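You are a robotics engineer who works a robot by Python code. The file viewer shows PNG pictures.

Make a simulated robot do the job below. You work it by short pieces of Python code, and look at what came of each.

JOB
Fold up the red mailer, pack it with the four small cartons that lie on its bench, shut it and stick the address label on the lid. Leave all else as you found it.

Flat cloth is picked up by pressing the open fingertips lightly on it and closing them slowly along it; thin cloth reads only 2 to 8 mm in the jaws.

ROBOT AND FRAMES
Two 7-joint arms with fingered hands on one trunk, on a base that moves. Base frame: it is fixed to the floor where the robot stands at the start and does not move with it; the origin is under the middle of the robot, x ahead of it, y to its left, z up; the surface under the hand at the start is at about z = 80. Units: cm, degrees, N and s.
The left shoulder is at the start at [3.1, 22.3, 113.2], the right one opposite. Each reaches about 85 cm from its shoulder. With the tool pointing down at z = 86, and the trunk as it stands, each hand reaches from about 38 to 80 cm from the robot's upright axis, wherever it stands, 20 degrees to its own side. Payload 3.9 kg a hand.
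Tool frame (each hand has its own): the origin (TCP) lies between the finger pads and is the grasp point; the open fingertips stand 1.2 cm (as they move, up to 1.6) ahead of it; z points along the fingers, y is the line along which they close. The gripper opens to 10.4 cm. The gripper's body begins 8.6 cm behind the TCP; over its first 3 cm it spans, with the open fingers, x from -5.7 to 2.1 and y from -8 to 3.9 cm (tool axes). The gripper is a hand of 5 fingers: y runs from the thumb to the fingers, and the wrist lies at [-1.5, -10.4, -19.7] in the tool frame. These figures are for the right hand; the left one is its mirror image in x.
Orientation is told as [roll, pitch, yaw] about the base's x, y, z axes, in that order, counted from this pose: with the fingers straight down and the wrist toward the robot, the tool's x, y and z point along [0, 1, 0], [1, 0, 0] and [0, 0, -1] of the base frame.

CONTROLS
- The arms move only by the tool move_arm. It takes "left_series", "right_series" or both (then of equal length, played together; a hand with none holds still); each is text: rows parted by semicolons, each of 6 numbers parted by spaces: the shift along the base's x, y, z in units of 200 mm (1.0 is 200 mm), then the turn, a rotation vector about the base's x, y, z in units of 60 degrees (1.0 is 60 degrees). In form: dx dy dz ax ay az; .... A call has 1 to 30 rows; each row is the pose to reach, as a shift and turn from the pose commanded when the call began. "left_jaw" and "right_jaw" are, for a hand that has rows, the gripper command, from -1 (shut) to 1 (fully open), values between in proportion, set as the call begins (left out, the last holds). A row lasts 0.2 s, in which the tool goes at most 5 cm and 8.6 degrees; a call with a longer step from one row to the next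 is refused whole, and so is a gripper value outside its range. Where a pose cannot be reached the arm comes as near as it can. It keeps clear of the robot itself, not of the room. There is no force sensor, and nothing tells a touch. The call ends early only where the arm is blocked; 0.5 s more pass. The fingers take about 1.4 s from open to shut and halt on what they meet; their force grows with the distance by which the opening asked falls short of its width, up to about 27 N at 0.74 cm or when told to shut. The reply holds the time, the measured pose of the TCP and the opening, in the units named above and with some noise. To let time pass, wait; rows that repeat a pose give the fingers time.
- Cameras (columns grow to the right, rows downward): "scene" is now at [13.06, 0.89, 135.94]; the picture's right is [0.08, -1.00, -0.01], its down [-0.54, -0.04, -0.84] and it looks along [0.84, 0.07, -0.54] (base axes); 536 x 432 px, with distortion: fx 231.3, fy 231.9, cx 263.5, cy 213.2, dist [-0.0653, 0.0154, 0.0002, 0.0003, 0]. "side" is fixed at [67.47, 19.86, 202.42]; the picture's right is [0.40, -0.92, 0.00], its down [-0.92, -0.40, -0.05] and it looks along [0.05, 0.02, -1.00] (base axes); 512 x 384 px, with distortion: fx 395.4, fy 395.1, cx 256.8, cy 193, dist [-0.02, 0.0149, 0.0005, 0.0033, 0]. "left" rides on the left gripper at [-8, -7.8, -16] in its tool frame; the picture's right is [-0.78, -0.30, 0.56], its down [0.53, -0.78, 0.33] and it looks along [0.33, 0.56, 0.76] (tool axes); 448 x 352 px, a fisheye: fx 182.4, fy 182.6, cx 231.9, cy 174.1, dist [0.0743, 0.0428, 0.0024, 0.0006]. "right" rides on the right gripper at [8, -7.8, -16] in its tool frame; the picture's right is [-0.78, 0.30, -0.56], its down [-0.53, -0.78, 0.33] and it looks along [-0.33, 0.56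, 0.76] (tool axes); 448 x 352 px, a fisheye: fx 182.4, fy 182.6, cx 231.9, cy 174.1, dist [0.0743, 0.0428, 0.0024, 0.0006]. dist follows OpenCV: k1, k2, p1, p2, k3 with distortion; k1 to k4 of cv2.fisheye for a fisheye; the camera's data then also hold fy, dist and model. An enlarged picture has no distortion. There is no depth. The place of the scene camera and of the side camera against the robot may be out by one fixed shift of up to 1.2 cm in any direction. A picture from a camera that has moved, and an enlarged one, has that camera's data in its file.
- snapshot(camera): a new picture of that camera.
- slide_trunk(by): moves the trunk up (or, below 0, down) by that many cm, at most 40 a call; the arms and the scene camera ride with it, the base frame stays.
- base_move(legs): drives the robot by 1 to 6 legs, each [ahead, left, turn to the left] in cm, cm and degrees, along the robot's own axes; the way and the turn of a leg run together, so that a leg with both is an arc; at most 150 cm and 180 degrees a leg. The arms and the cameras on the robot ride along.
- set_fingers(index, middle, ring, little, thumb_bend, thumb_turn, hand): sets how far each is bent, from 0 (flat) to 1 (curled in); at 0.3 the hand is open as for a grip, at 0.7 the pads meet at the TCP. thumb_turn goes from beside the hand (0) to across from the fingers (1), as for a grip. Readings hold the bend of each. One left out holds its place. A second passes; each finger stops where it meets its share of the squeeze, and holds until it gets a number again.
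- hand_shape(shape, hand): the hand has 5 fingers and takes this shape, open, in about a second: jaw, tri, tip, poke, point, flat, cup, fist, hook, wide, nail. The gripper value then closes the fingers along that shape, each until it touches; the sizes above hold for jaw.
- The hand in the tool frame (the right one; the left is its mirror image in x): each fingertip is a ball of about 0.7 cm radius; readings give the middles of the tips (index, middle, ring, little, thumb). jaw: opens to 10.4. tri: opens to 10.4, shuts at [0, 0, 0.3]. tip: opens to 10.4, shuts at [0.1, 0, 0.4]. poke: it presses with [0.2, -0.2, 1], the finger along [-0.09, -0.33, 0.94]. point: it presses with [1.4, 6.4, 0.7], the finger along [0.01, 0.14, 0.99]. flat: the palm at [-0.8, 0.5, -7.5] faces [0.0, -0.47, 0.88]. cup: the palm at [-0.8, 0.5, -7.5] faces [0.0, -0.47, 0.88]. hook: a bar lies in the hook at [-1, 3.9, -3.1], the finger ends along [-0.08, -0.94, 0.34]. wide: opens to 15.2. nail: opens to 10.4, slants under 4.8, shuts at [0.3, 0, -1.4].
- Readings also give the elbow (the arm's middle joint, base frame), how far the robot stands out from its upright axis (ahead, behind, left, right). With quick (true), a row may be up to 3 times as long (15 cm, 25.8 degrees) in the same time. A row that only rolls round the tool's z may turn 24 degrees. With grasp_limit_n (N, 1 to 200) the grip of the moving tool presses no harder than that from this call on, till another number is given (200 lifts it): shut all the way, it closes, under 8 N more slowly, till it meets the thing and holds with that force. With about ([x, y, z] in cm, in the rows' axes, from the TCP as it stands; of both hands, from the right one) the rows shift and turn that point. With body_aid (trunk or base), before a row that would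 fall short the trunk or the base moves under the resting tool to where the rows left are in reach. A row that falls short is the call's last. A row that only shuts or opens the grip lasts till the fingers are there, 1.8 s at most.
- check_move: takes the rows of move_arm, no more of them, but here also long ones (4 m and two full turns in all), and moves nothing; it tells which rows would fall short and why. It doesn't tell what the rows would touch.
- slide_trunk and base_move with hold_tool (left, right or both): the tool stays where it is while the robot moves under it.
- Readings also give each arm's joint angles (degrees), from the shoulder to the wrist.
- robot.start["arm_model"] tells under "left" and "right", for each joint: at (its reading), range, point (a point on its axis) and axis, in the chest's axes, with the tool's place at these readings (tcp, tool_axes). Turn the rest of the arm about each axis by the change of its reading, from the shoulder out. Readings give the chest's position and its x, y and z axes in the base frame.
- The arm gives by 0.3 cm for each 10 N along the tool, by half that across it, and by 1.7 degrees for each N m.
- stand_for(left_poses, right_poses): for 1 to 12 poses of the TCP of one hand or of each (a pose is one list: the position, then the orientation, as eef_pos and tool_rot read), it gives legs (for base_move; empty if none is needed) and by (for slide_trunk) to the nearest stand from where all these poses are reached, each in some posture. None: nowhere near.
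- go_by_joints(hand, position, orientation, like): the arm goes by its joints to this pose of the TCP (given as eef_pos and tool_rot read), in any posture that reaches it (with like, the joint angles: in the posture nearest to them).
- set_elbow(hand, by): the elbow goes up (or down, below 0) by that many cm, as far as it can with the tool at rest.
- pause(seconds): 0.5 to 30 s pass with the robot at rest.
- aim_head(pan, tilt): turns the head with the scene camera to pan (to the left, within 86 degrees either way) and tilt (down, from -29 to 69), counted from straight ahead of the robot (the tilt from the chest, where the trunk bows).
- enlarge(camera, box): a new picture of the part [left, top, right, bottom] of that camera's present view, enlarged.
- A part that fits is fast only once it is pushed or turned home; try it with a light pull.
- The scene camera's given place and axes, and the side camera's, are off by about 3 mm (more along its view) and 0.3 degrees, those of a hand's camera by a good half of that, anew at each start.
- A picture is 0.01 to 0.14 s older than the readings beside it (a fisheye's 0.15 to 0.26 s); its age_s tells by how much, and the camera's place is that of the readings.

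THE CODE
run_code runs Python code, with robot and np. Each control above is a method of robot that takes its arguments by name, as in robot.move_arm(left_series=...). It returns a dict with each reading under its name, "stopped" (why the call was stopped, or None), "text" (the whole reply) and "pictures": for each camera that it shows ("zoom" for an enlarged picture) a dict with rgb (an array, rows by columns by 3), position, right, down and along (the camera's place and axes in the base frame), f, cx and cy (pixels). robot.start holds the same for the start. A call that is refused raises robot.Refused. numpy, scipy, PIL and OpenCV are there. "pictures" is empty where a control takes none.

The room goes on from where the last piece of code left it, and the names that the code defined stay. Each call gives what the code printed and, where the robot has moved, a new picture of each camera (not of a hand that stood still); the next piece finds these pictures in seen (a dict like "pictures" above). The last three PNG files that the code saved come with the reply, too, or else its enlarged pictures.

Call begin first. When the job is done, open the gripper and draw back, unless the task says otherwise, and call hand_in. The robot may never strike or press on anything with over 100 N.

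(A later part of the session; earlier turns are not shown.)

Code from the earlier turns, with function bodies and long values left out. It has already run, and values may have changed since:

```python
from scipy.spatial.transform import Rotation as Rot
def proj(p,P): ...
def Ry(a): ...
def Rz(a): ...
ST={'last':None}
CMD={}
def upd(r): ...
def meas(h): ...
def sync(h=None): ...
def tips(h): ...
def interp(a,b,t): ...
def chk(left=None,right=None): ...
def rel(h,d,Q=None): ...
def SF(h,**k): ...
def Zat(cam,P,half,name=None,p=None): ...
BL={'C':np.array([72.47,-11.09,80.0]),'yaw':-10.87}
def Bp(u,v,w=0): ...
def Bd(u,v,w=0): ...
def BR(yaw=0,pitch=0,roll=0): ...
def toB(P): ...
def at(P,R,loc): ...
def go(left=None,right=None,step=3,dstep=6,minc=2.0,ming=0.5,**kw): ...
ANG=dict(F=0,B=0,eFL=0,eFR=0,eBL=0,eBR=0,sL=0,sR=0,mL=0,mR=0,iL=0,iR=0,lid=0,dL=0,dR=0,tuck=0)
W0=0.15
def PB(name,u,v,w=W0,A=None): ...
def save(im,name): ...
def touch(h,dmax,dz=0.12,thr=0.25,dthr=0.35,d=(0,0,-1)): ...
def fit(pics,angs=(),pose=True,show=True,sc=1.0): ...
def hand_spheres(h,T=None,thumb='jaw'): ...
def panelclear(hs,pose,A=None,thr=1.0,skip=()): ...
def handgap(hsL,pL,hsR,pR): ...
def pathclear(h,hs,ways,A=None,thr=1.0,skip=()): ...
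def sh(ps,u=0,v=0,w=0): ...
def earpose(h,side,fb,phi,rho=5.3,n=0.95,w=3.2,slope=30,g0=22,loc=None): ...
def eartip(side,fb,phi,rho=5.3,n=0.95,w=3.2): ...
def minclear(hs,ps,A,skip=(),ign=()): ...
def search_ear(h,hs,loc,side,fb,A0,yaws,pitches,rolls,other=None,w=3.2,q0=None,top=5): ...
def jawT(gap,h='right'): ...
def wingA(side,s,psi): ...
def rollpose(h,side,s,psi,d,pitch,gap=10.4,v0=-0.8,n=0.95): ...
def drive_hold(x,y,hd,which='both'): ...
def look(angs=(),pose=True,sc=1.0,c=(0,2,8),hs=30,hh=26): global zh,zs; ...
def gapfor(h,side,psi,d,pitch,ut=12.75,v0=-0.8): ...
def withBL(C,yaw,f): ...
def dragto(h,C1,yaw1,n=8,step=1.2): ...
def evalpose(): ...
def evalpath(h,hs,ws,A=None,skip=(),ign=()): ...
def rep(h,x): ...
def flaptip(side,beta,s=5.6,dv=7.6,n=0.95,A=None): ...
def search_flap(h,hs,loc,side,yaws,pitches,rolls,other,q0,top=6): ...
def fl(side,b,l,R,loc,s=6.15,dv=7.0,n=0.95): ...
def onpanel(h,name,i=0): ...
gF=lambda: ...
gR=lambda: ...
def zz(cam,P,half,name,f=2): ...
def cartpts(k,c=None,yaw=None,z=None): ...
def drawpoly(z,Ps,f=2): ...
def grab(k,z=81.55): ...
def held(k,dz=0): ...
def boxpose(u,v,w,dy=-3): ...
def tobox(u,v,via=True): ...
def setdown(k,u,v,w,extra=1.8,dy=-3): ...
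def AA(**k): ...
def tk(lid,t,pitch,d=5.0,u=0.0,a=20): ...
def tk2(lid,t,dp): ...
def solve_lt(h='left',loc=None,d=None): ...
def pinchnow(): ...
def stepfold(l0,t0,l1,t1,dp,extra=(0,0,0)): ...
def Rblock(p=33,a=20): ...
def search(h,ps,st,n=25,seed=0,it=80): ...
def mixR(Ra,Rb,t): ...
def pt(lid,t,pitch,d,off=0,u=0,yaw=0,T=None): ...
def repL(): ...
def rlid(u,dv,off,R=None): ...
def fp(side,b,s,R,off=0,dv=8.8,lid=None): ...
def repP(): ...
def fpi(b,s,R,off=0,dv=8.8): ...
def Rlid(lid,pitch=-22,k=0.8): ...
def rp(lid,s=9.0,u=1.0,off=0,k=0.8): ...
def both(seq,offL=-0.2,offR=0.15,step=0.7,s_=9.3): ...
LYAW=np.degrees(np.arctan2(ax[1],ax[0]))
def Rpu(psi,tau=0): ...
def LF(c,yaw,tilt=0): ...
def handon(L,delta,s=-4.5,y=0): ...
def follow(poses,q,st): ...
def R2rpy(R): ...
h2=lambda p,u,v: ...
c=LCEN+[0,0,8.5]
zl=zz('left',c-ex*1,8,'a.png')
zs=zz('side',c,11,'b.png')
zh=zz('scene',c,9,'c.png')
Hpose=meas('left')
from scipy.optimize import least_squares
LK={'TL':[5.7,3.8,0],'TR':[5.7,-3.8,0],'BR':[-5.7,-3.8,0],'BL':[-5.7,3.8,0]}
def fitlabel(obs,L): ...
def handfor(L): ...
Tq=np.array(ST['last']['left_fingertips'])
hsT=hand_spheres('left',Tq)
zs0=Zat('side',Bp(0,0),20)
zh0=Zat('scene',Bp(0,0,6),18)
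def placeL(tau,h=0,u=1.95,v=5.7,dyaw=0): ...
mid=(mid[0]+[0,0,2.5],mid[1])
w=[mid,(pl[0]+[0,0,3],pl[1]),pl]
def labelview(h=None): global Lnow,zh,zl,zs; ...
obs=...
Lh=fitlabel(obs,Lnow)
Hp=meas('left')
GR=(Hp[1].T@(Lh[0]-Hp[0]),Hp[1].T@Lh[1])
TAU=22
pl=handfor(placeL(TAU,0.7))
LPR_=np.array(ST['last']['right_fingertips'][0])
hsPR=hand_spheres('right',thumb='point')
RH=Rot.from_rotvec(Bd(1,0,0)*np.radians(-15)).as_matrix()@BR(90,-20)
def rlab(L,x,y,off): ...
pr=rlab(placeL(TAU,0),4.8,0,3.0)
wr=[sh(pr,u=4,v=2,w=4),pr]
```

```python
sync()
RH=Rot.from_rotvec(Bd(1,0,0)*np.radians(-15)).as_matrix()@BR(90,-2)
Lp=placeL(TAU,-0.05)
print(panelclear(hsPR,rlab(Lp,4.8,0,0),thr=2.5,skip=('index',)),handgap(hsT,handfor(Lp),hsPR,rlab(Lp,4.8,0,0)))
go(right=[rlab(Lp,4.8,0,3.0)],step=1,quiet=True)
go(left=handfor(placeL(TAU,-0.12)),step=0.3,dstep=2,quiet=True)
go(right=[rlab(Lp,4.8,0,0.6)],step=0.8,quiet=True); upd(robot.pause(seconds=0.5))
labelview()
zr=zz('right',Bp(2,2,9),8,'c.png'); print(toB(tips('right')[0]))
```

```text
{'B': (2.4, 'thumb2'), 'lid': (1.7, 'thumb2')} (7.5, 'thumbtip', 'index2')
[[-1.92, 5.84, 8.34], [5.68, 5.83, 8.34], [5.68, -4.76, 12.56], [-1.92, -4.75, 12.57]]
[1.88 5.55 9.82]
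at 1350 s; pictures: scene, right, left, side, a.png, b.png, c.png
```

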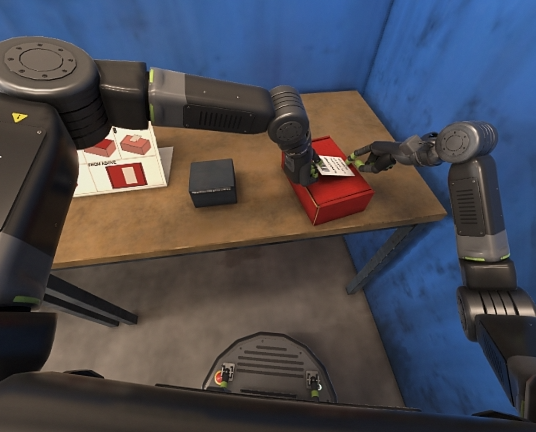

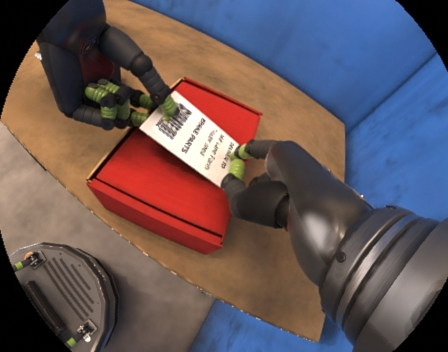

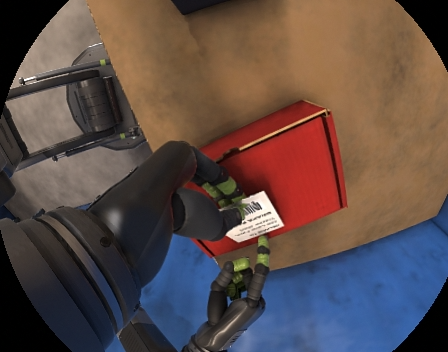

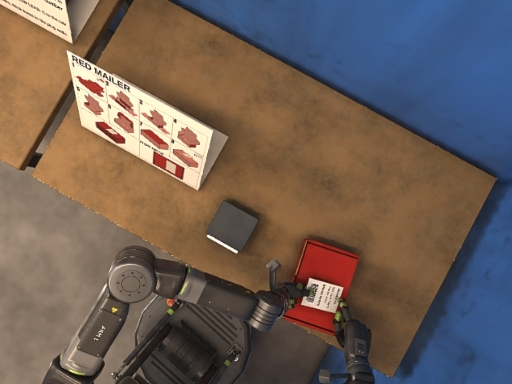

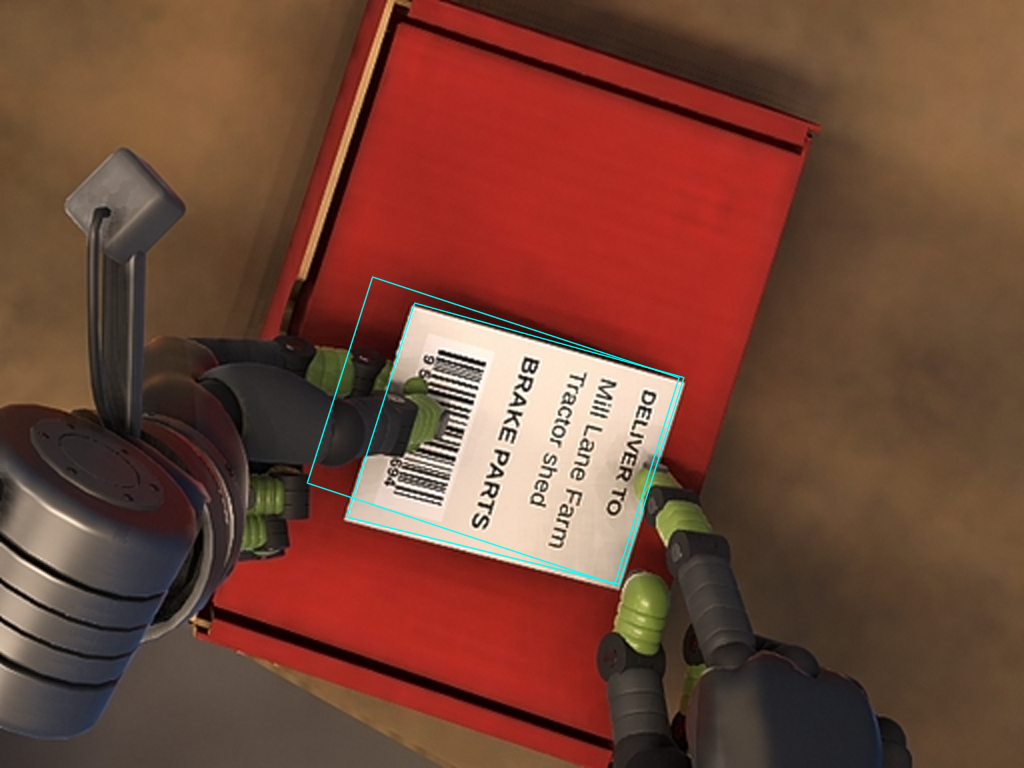

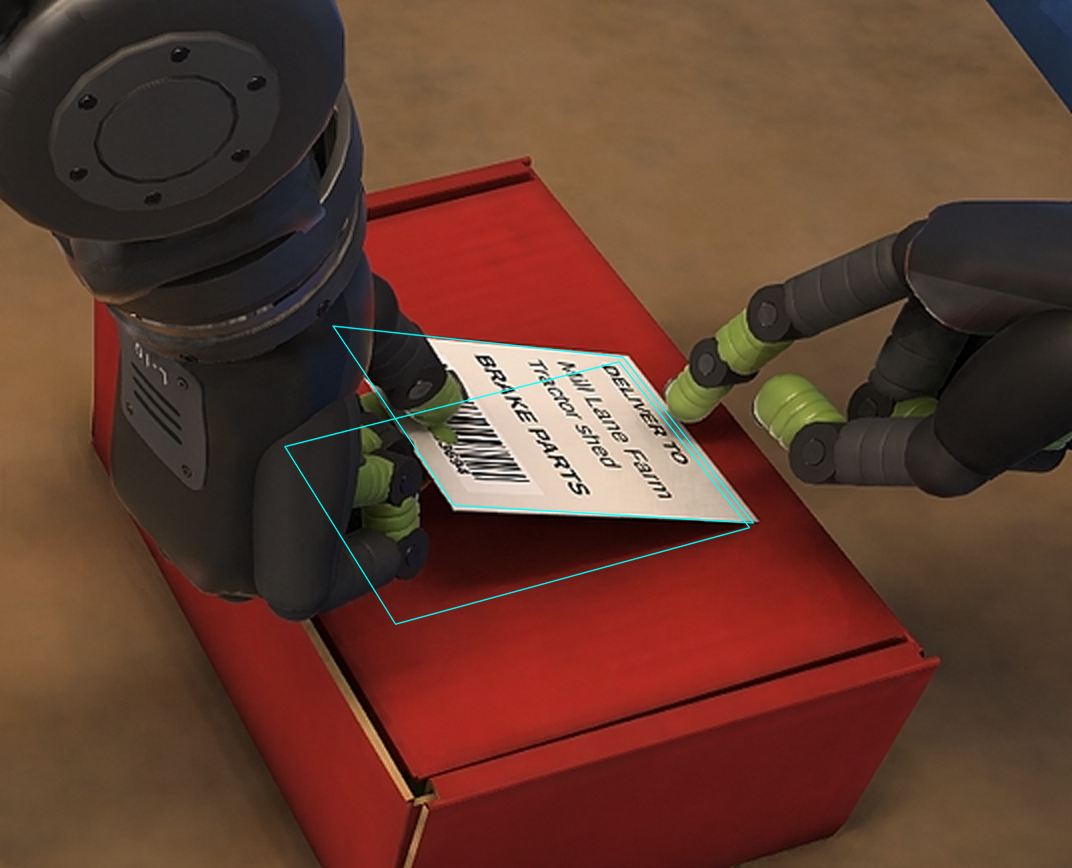

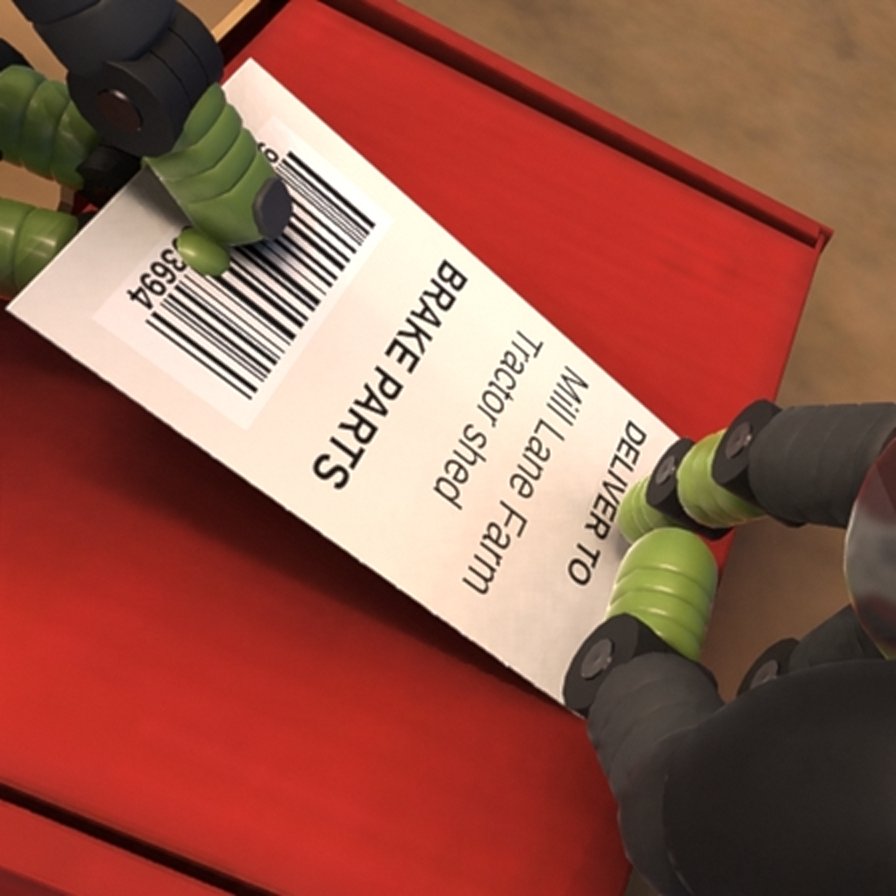

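```python
go(right=[rlab(Lp,4.45,0,0.5)],step=0.5,quiet=True); sync('right')
touch('right',0.75,dz=0.15,thr=0.12,dthr=0.3)
print(toB(tips('right')[0]))
r=SF('left',thumb_bend=0.52); print(r['left_fingertips'],r['left_bend'])
labelview()
zr=zz('right',Bp(2,0,10),9,'c.png')
```

```text
cmd z 89.15 err 0.05 tipz [89.76 94.46 94.62 94.63 92.43] defl [0. 0. 0. 0. 0.]
  cmd z 89.00 err -0.02 tipz [89.54 94.24 94.4  94.41 92.21] defl [0. 0. 0. 0. 0.]
  cmd z 88.85 err -0.11 tipz [89.3  94.   94.16 94.17 91.97] defl [0. 0. 0. 0. 0.]
  cmd z 88.70 err -0.05 tipz [89.2  93.91 94.07 94.09 91.89] defl [0.12 0.   0.   0.   0.  ]
  cmd z 88.55 err 0.07 tipz [89.17 93.88 94.04 94.06 91.86] defl [0.12 0.   0.   0.   0.  ]
[1.89 5.26 9.17]
[[-0.9, 0.46, 0.41], [0.91, 0.44, 0.42], [2.5, -0.43, -6.59], [3.68, -0.61, -7.13], [0.29, -2.96, 0.3]] [0.7, 0.71, 1.0, 1.0, 0.58, 1.0]
[[-1.92, 5.82, 8.34], [5.68, 5.82, 8.33], [5.68, -4.76, 12.58], [-1.92, -4.76, 12.58]]
at 1355 s; pictures: scene, right, left, side, a.png, b.png, c.png
```

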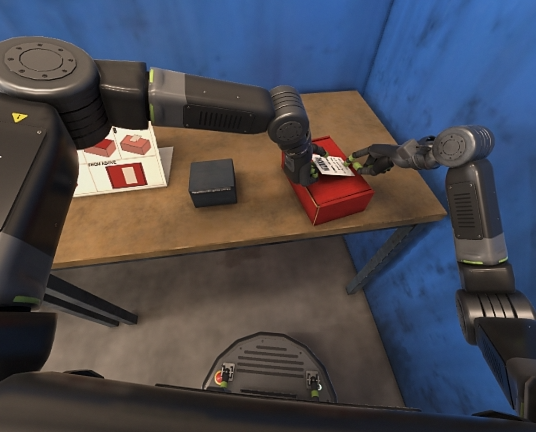

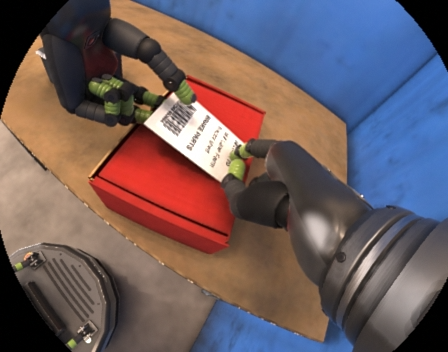

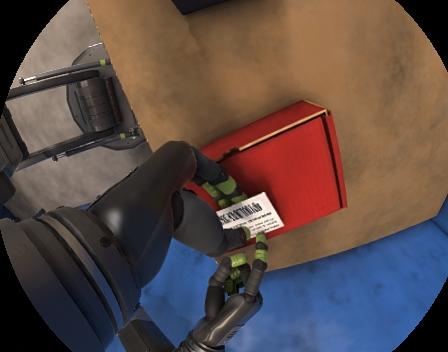

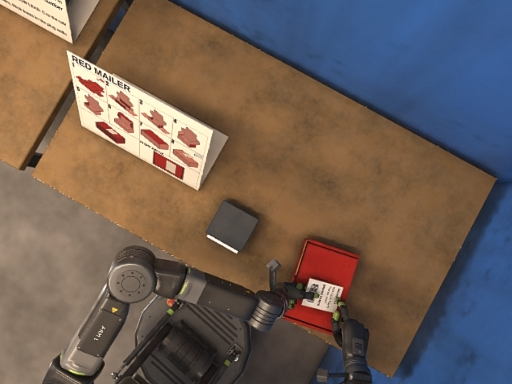

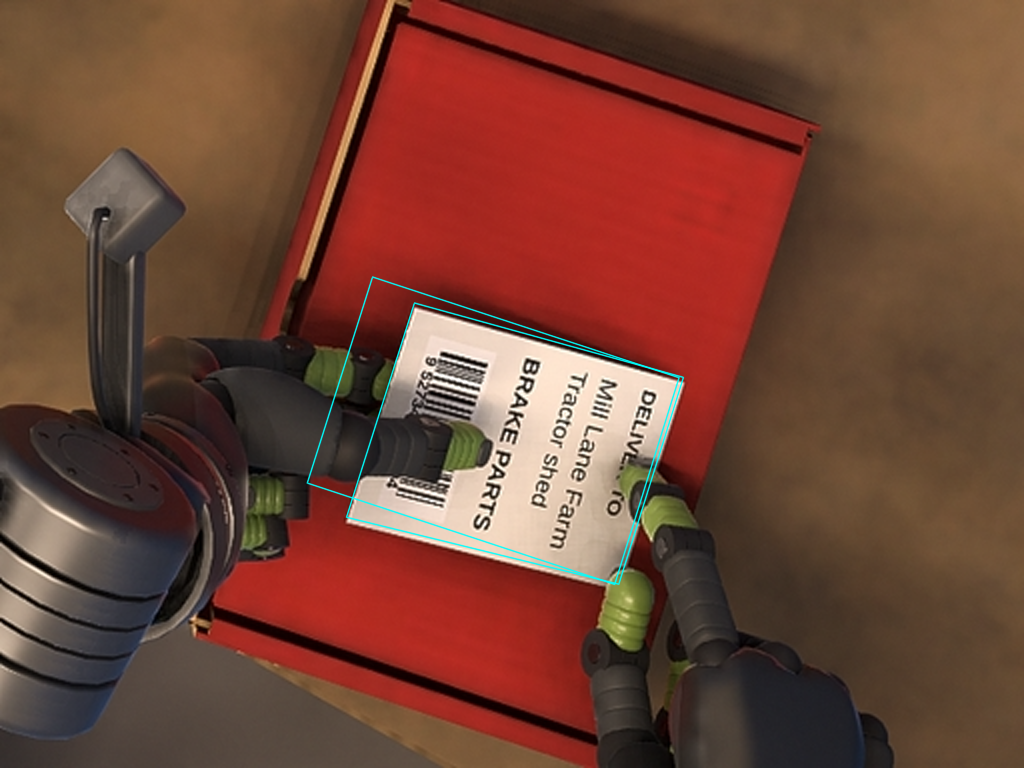

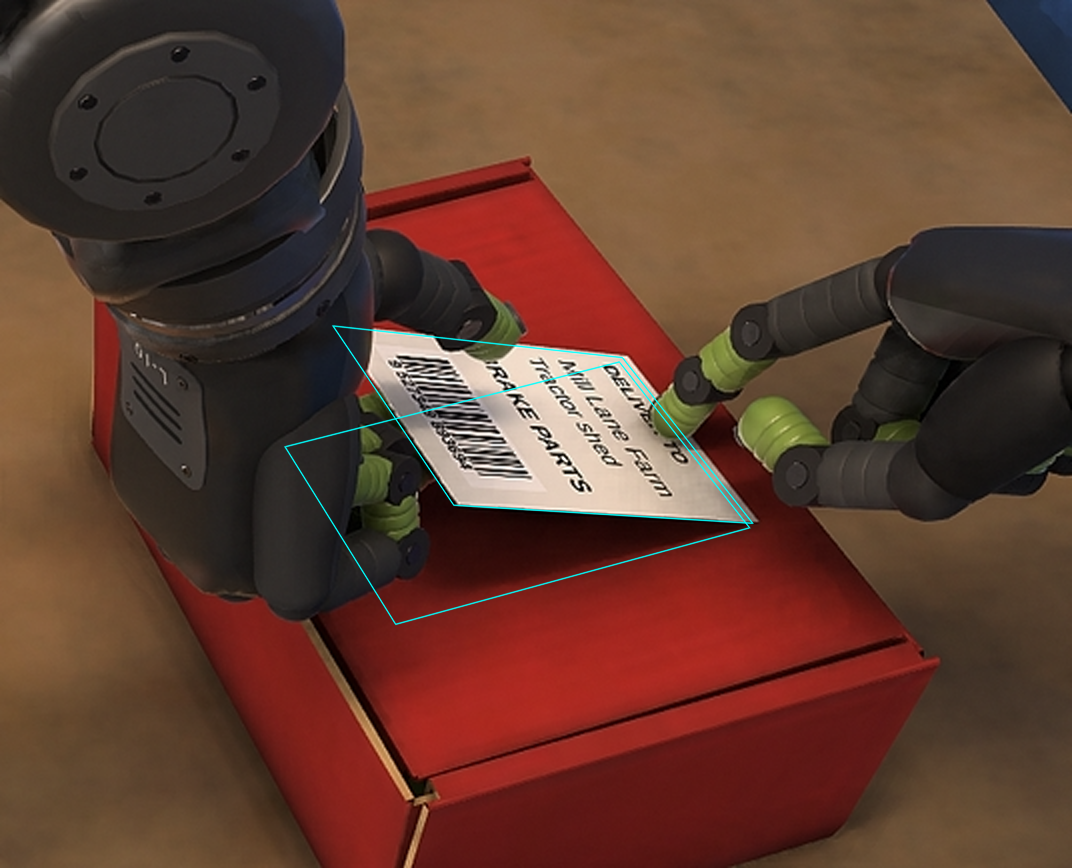

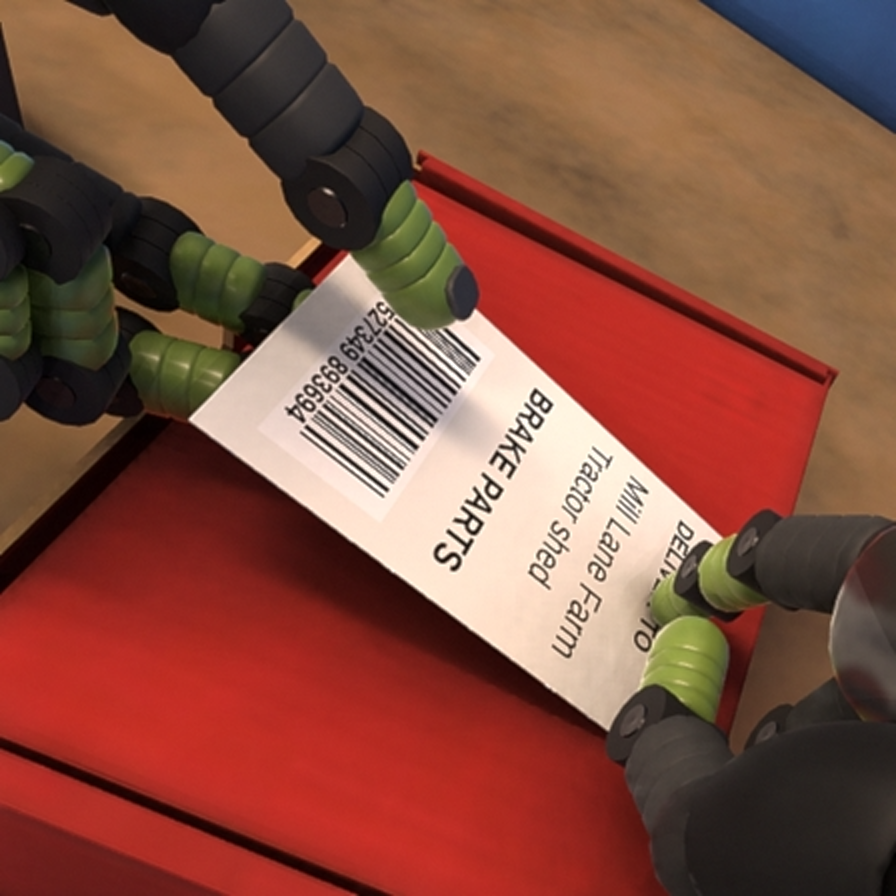

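```python
sync('left')
w=[sh(CMD['left'],v=-1.2,w=0.1),sh(CMD['left'],v=-2.4,w=-0.1),sh(CMD['left'],v=-4,w=0)]
print(pathclear('left',hand_spheres('left'),w,thr=1.5))
go(left=w,step=0.3,quiet=True); upd(robot.pause(seconds=0.7))
def lidview():
    global zs,zh
    tg=[Bp(1.95+a,b,8.25) for a,b in [(-3.8,5.7),(3.8,5.7),(3.8,-5.7),(-3.8,-5.7),(-3.8,5.7)]]
    zs=Zat('side',Bp(0,0,8),14); zh=Zat('scene',Bp(2,0,8),13)
    save(drawpoly(zs,[tg]),'a.png'); save(drawpoly(zh,[tg]),'b.png')
lidview(); zr=zz('right',Bp(2,0,9),9,'c.png'); print(toB(tips('right')[0]),meas('right')[0]-CMD['right'][0])
```

```text
{'F': (1.5, 'middle1', 3, 6)}
[1.9  5.27 9.  ] [-0.19  0.02 -0.07]
at 1359 s; pictures: scene, left, side, a.png, b.png, c.png
```

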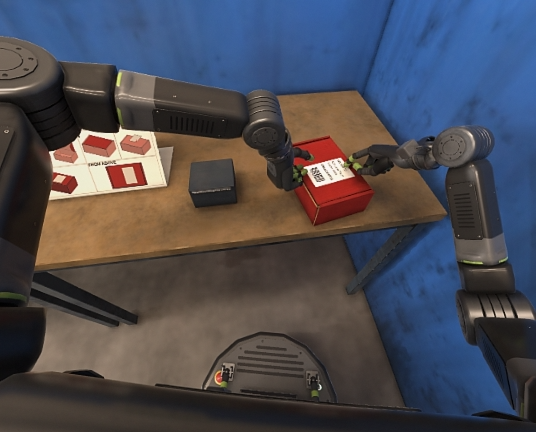

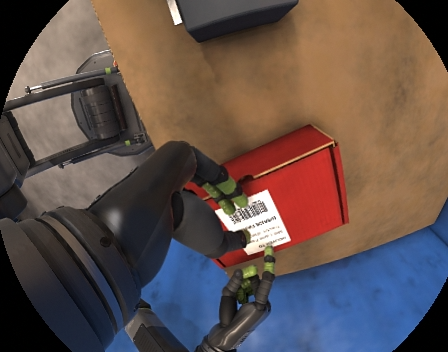

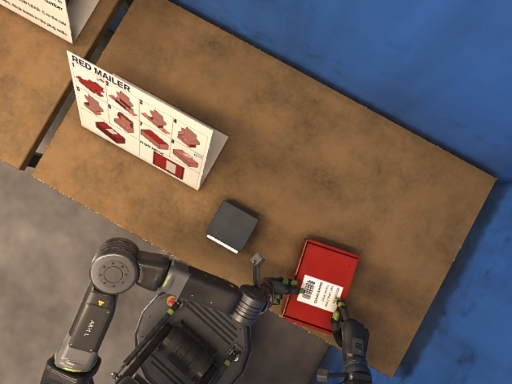

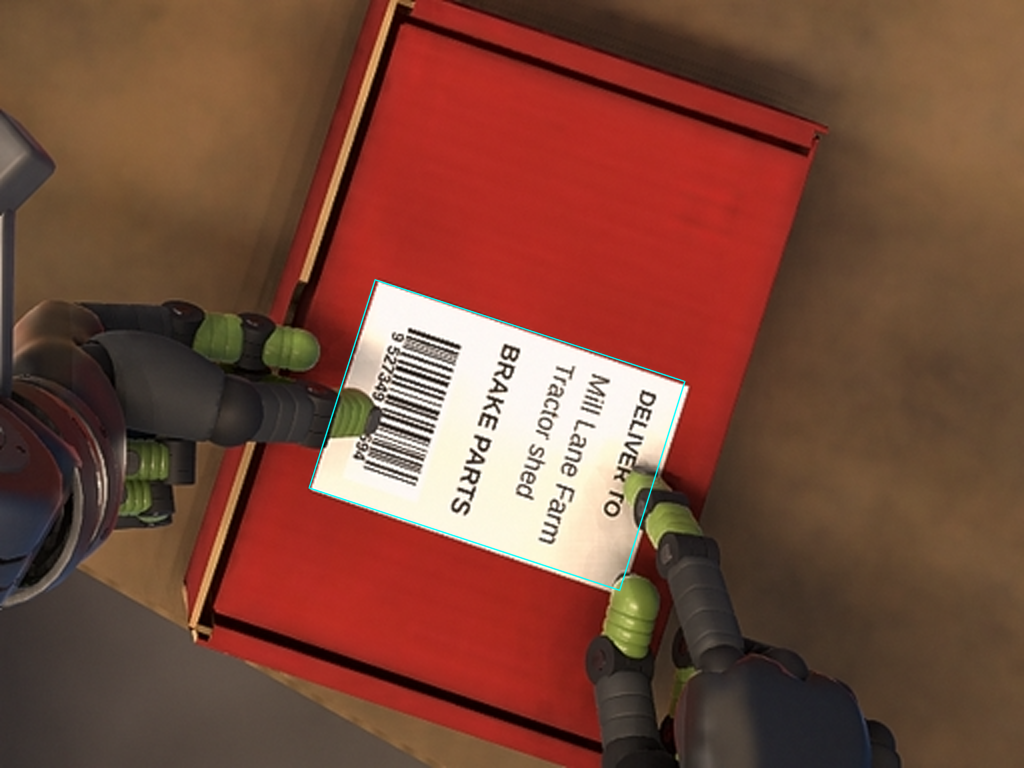

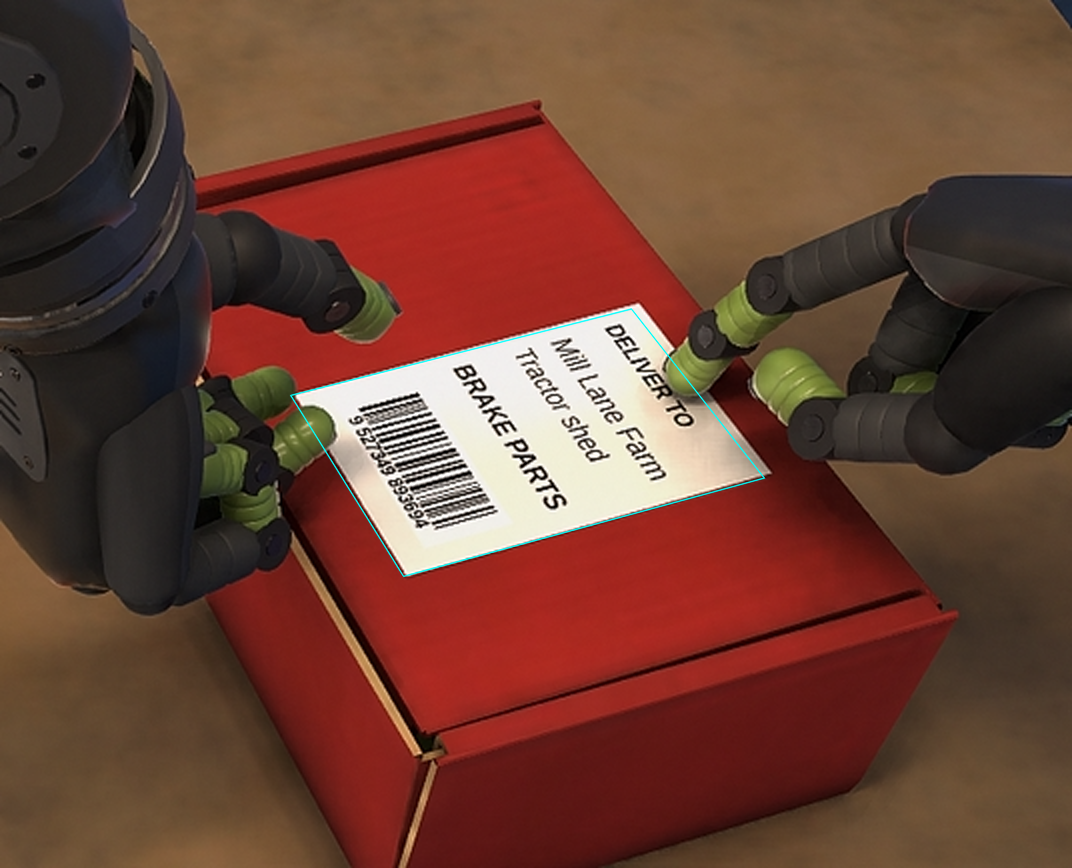

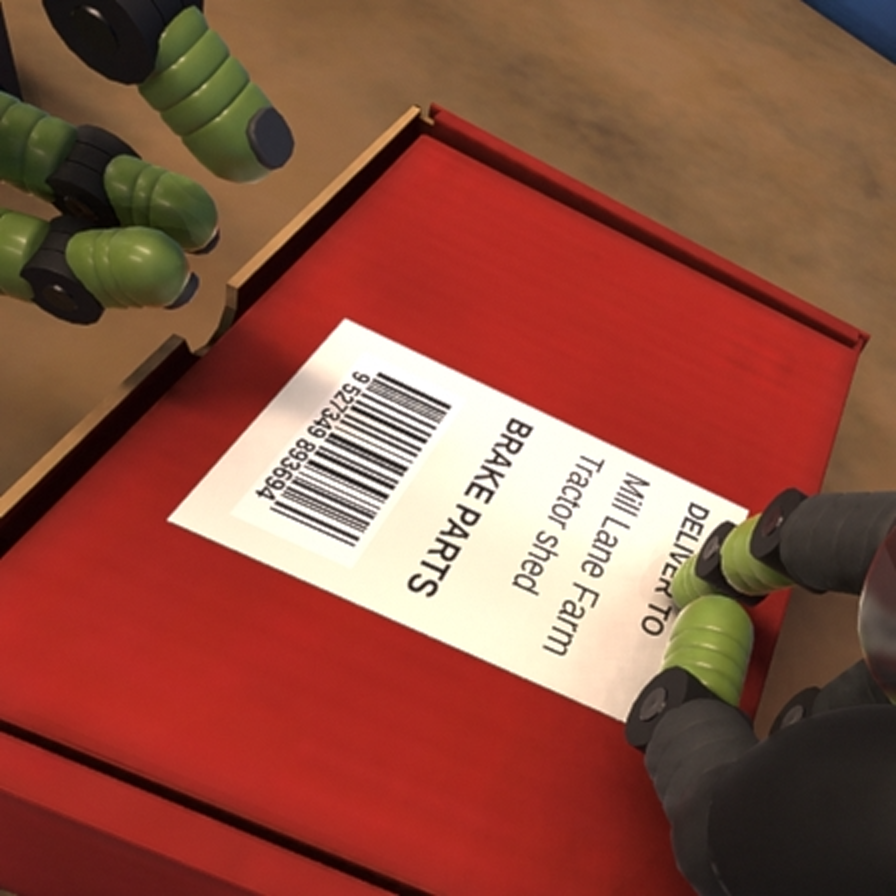

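```python
go(left=[sh(CMD['left'],v=-3,w=3),sh(CMD['left'],v=-8,w=9,u=2)],step=2,quiet=True)
sync('right')
RH=Rot.from_rotvec(Bd(1,0,0)*np.radians(-6)).as_matrix()@BR(90,0)
def dab(u,v,press=0.45,hold=1.0):
    wc=9.02-0.035*(5.27-v)
    P=lambda h: at(Bp(u,v,wc+h),RH,LPR_)
    go(right=[P(1.2)],step=1.5,quiet=True)
    e0=meas('right')[0]-CMD['right'][0]
    go(right=[P(0.3),P(-press)],step=0.4,quiet=True); upd(robot.pause(seconds=hold))
    e=meas('right')[0]-CMD['right'][0]-e0
    print((u,v),'give',e.round(2),'tip',toB(tips('right')[0]).round(2),ST['last']['right_fingertips'][0])
    go(right=[P(1.2)],step=0.8,quiet=True)
go(right=rel('right',(0,0,1.2)),step=0.6,quiet=True)
dab(1.95,0)
lidview()
```

```text
(1.95, 0) give [0.07 0.   0.34] tip [ 1.95 -0.02  8.74] [1.36, 6.3, 0.0]
at 1367 s; pictures: scene, right, left, side, a.png, b.png
```

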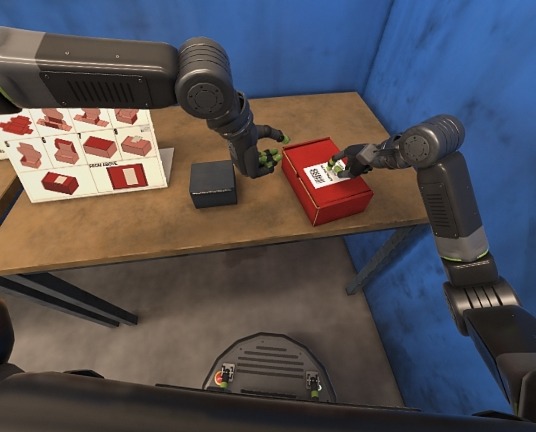

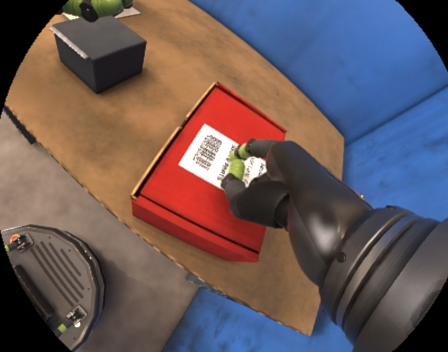

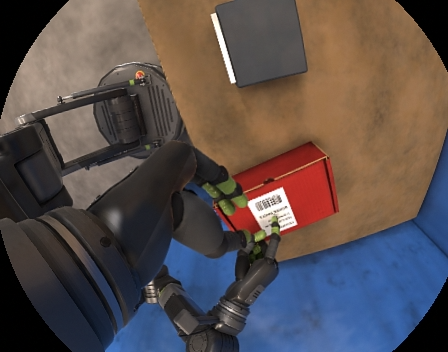

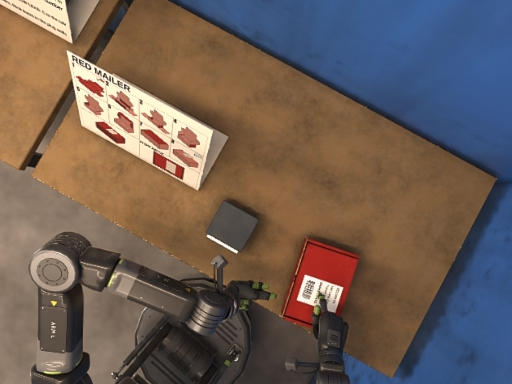

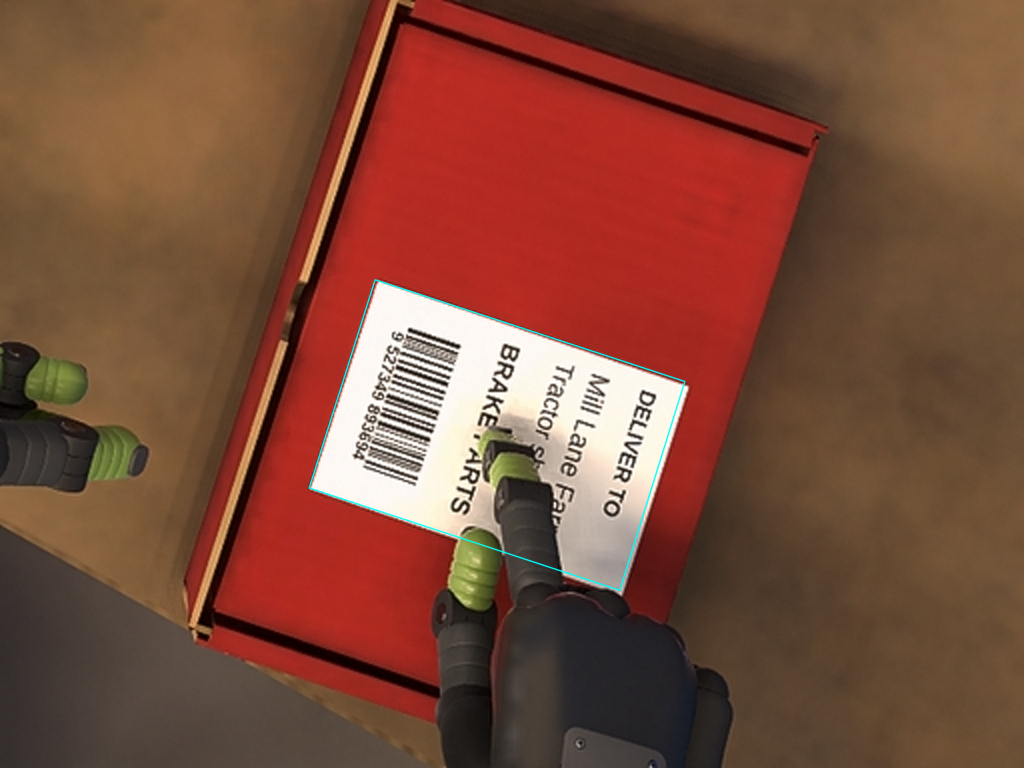

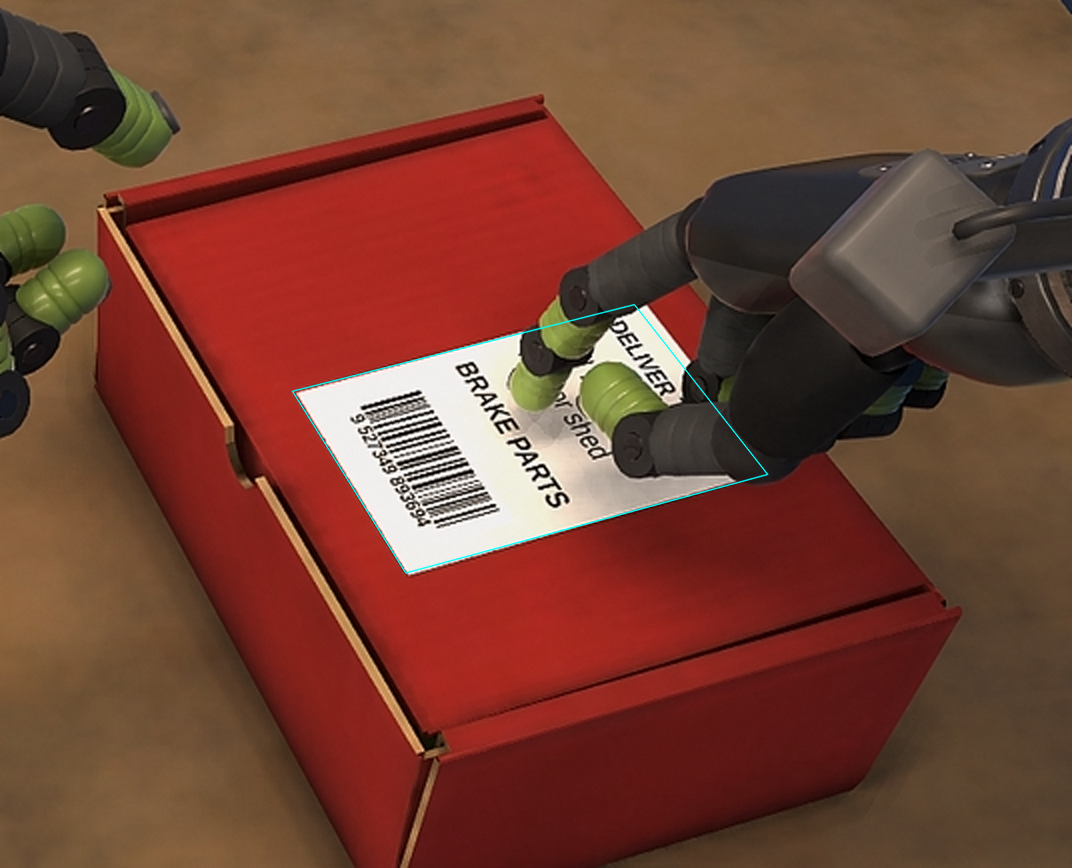

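```python
for u,v in [(1.95,4.4),(-0.7,4.4),(-0.7,0),(-0.7,-4.3),(1.95,-4.3),(4.5,-4.3),(4.5,0),(4.5,4.4)]:
    dab(u,v,press=0.42,hold=0.8)
go(right=rel('right',(0,0,3)),step=1,quiet=True)
lidview()
```

```text
(1.95, 4.4) give [ 0.08 -0.07  0.02] tip [1.92 4.27 8.79] [1.37, 6.35, 0.1]
(-0.7, 4.4) give [0.09 0.02 0.21] tip [-0.78  4.37  8.99] [1.41, 6.27, -0.2]
(-0.7, 0) give [0.07 0.16 0.34] tip [-0.89 -0.1   8.84] [1.32, 6.36, -0.04]
(-0.7, -4.3) give [-0.08  0.1   0.06] tip [-0.6  -4.47  8.68] [1.44, 6.29, -0.02]
(1.95, -4.3) give [-0.09  0.07  0.1 ] tip [ 1.83 -4.45  8.61] [1.49, 6.4, -0.11]
(4.5, -4.3) give [-0.04 -0.01  0.11] tip [ 4.54 -4.44  8.58] [1.42, 6.3, 0.02]
(4.5, 0) give [ 0.05 -0.03 -0.01] tip [4.35 0.07 8.65] [1.42, 6.3, 0.02]
(4.5, 4.4) give [-0.17 -0.07  0.16] tip [4.77 4.43 8.75] [1.41, 6.18, 0.04]
at 1403 s; pictures: scene, right, side, a.png, b.png
```

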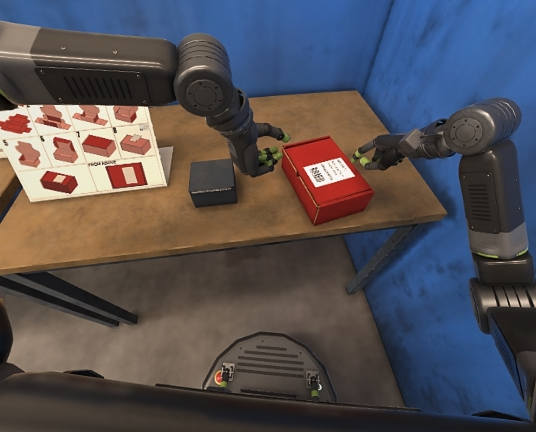

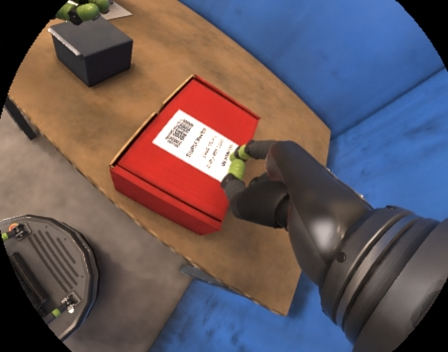

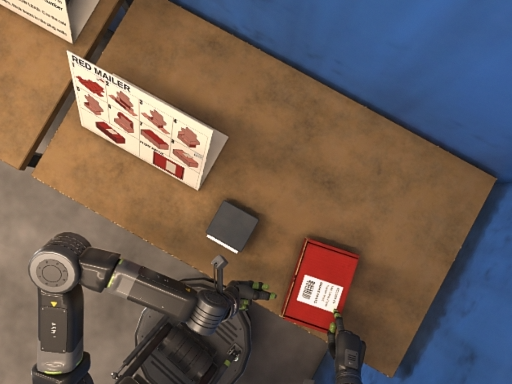

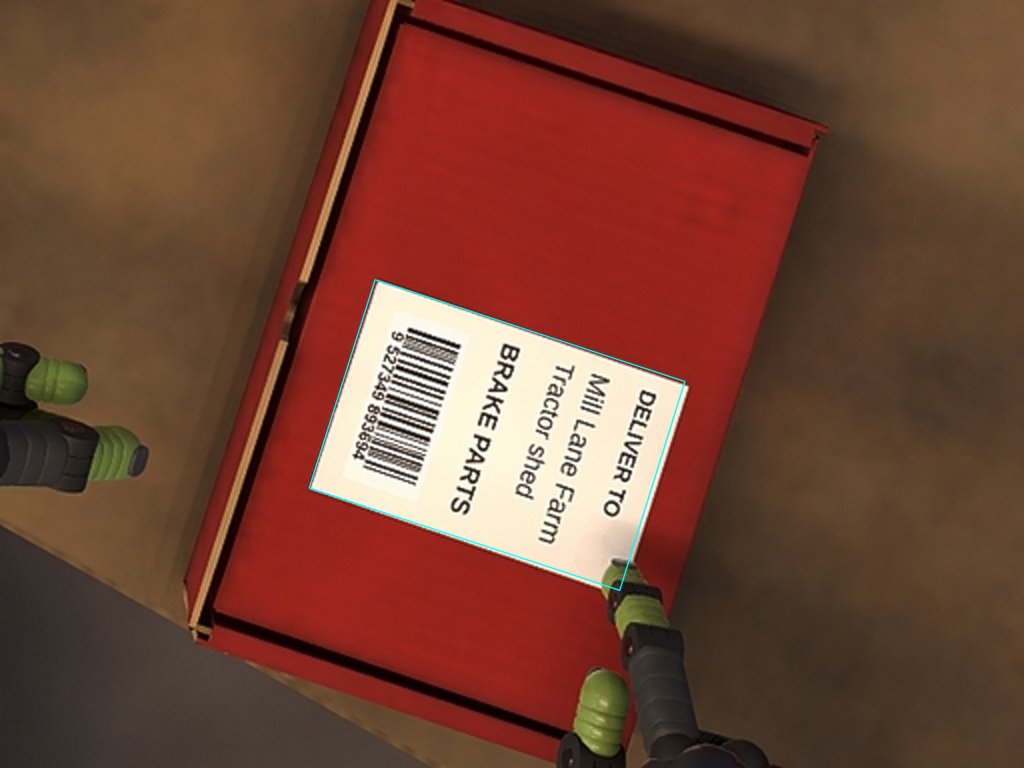

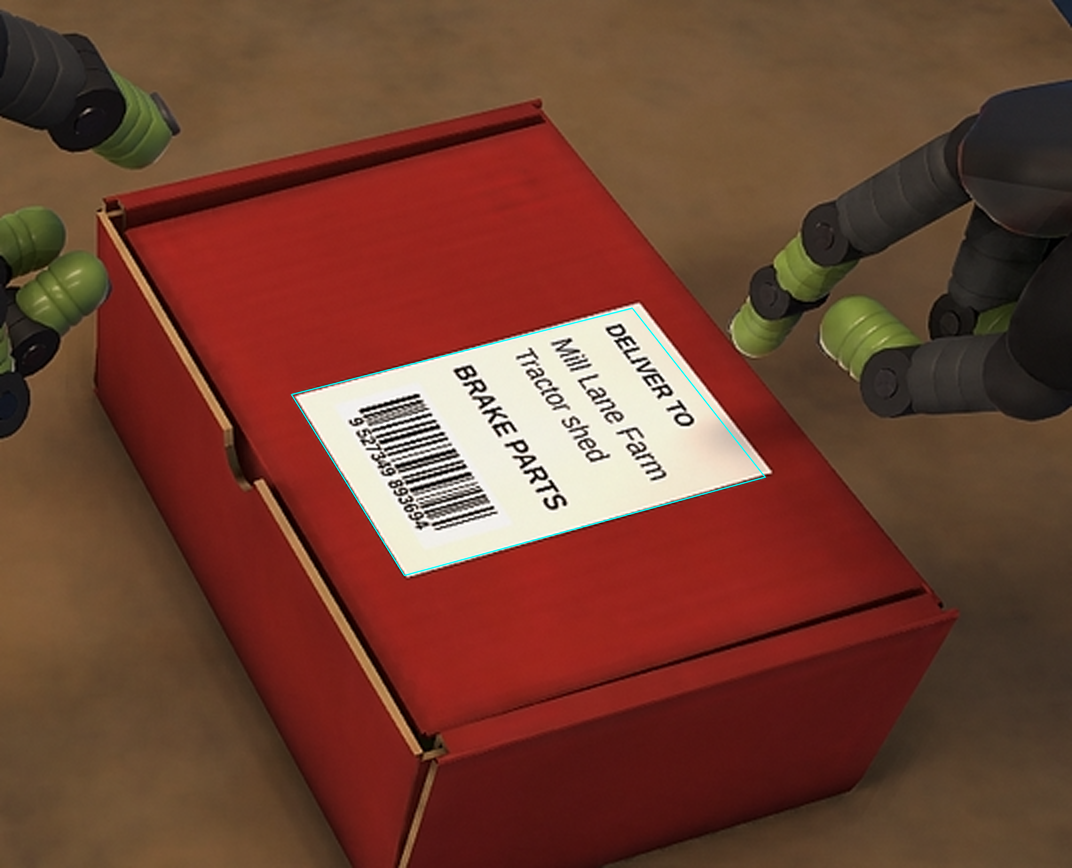

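```python
sync('right')
def Pl(u,v,h): return at(Bp(u,v,9.02-0.035*(5.27-v)+h),RH,LPR_)
go(right=[Pl(3.0,0,1.2)],step=1.5,quiet=True); sync('right')
go(right=[Pl(3.0,0,0.3),Pl(3.0,0,-0.4)],step=0.4,quiet=True); upd(robot.pause(seconds=0.5))
print(meas('right')[0]-CMD['right'][0],toB(tips('right')[0]))
go(right=[Pl(2.0,0,-0.4)],step=0.2,quiet=True); upd(robot.pause(seconds=0.5))
print(meas('right')[0]-CMD['right'][0],toB(tips('right')[0]),ST['last']['right_fingertips'][0])
go(right=[Pl(2.2,0,1.5),Pl(8,4,4)],step=1,quiet=True)
lidview()
```

```text
[0.16 0.01 0.25] [2.9  0.04 8.76]
[ 0.15 -0.09  0.23] [1.86 0.1  8.77] [1.43, 6.32, 0.01]
at 1410 s; pictures: scene, right, side, a.png, b.png
```

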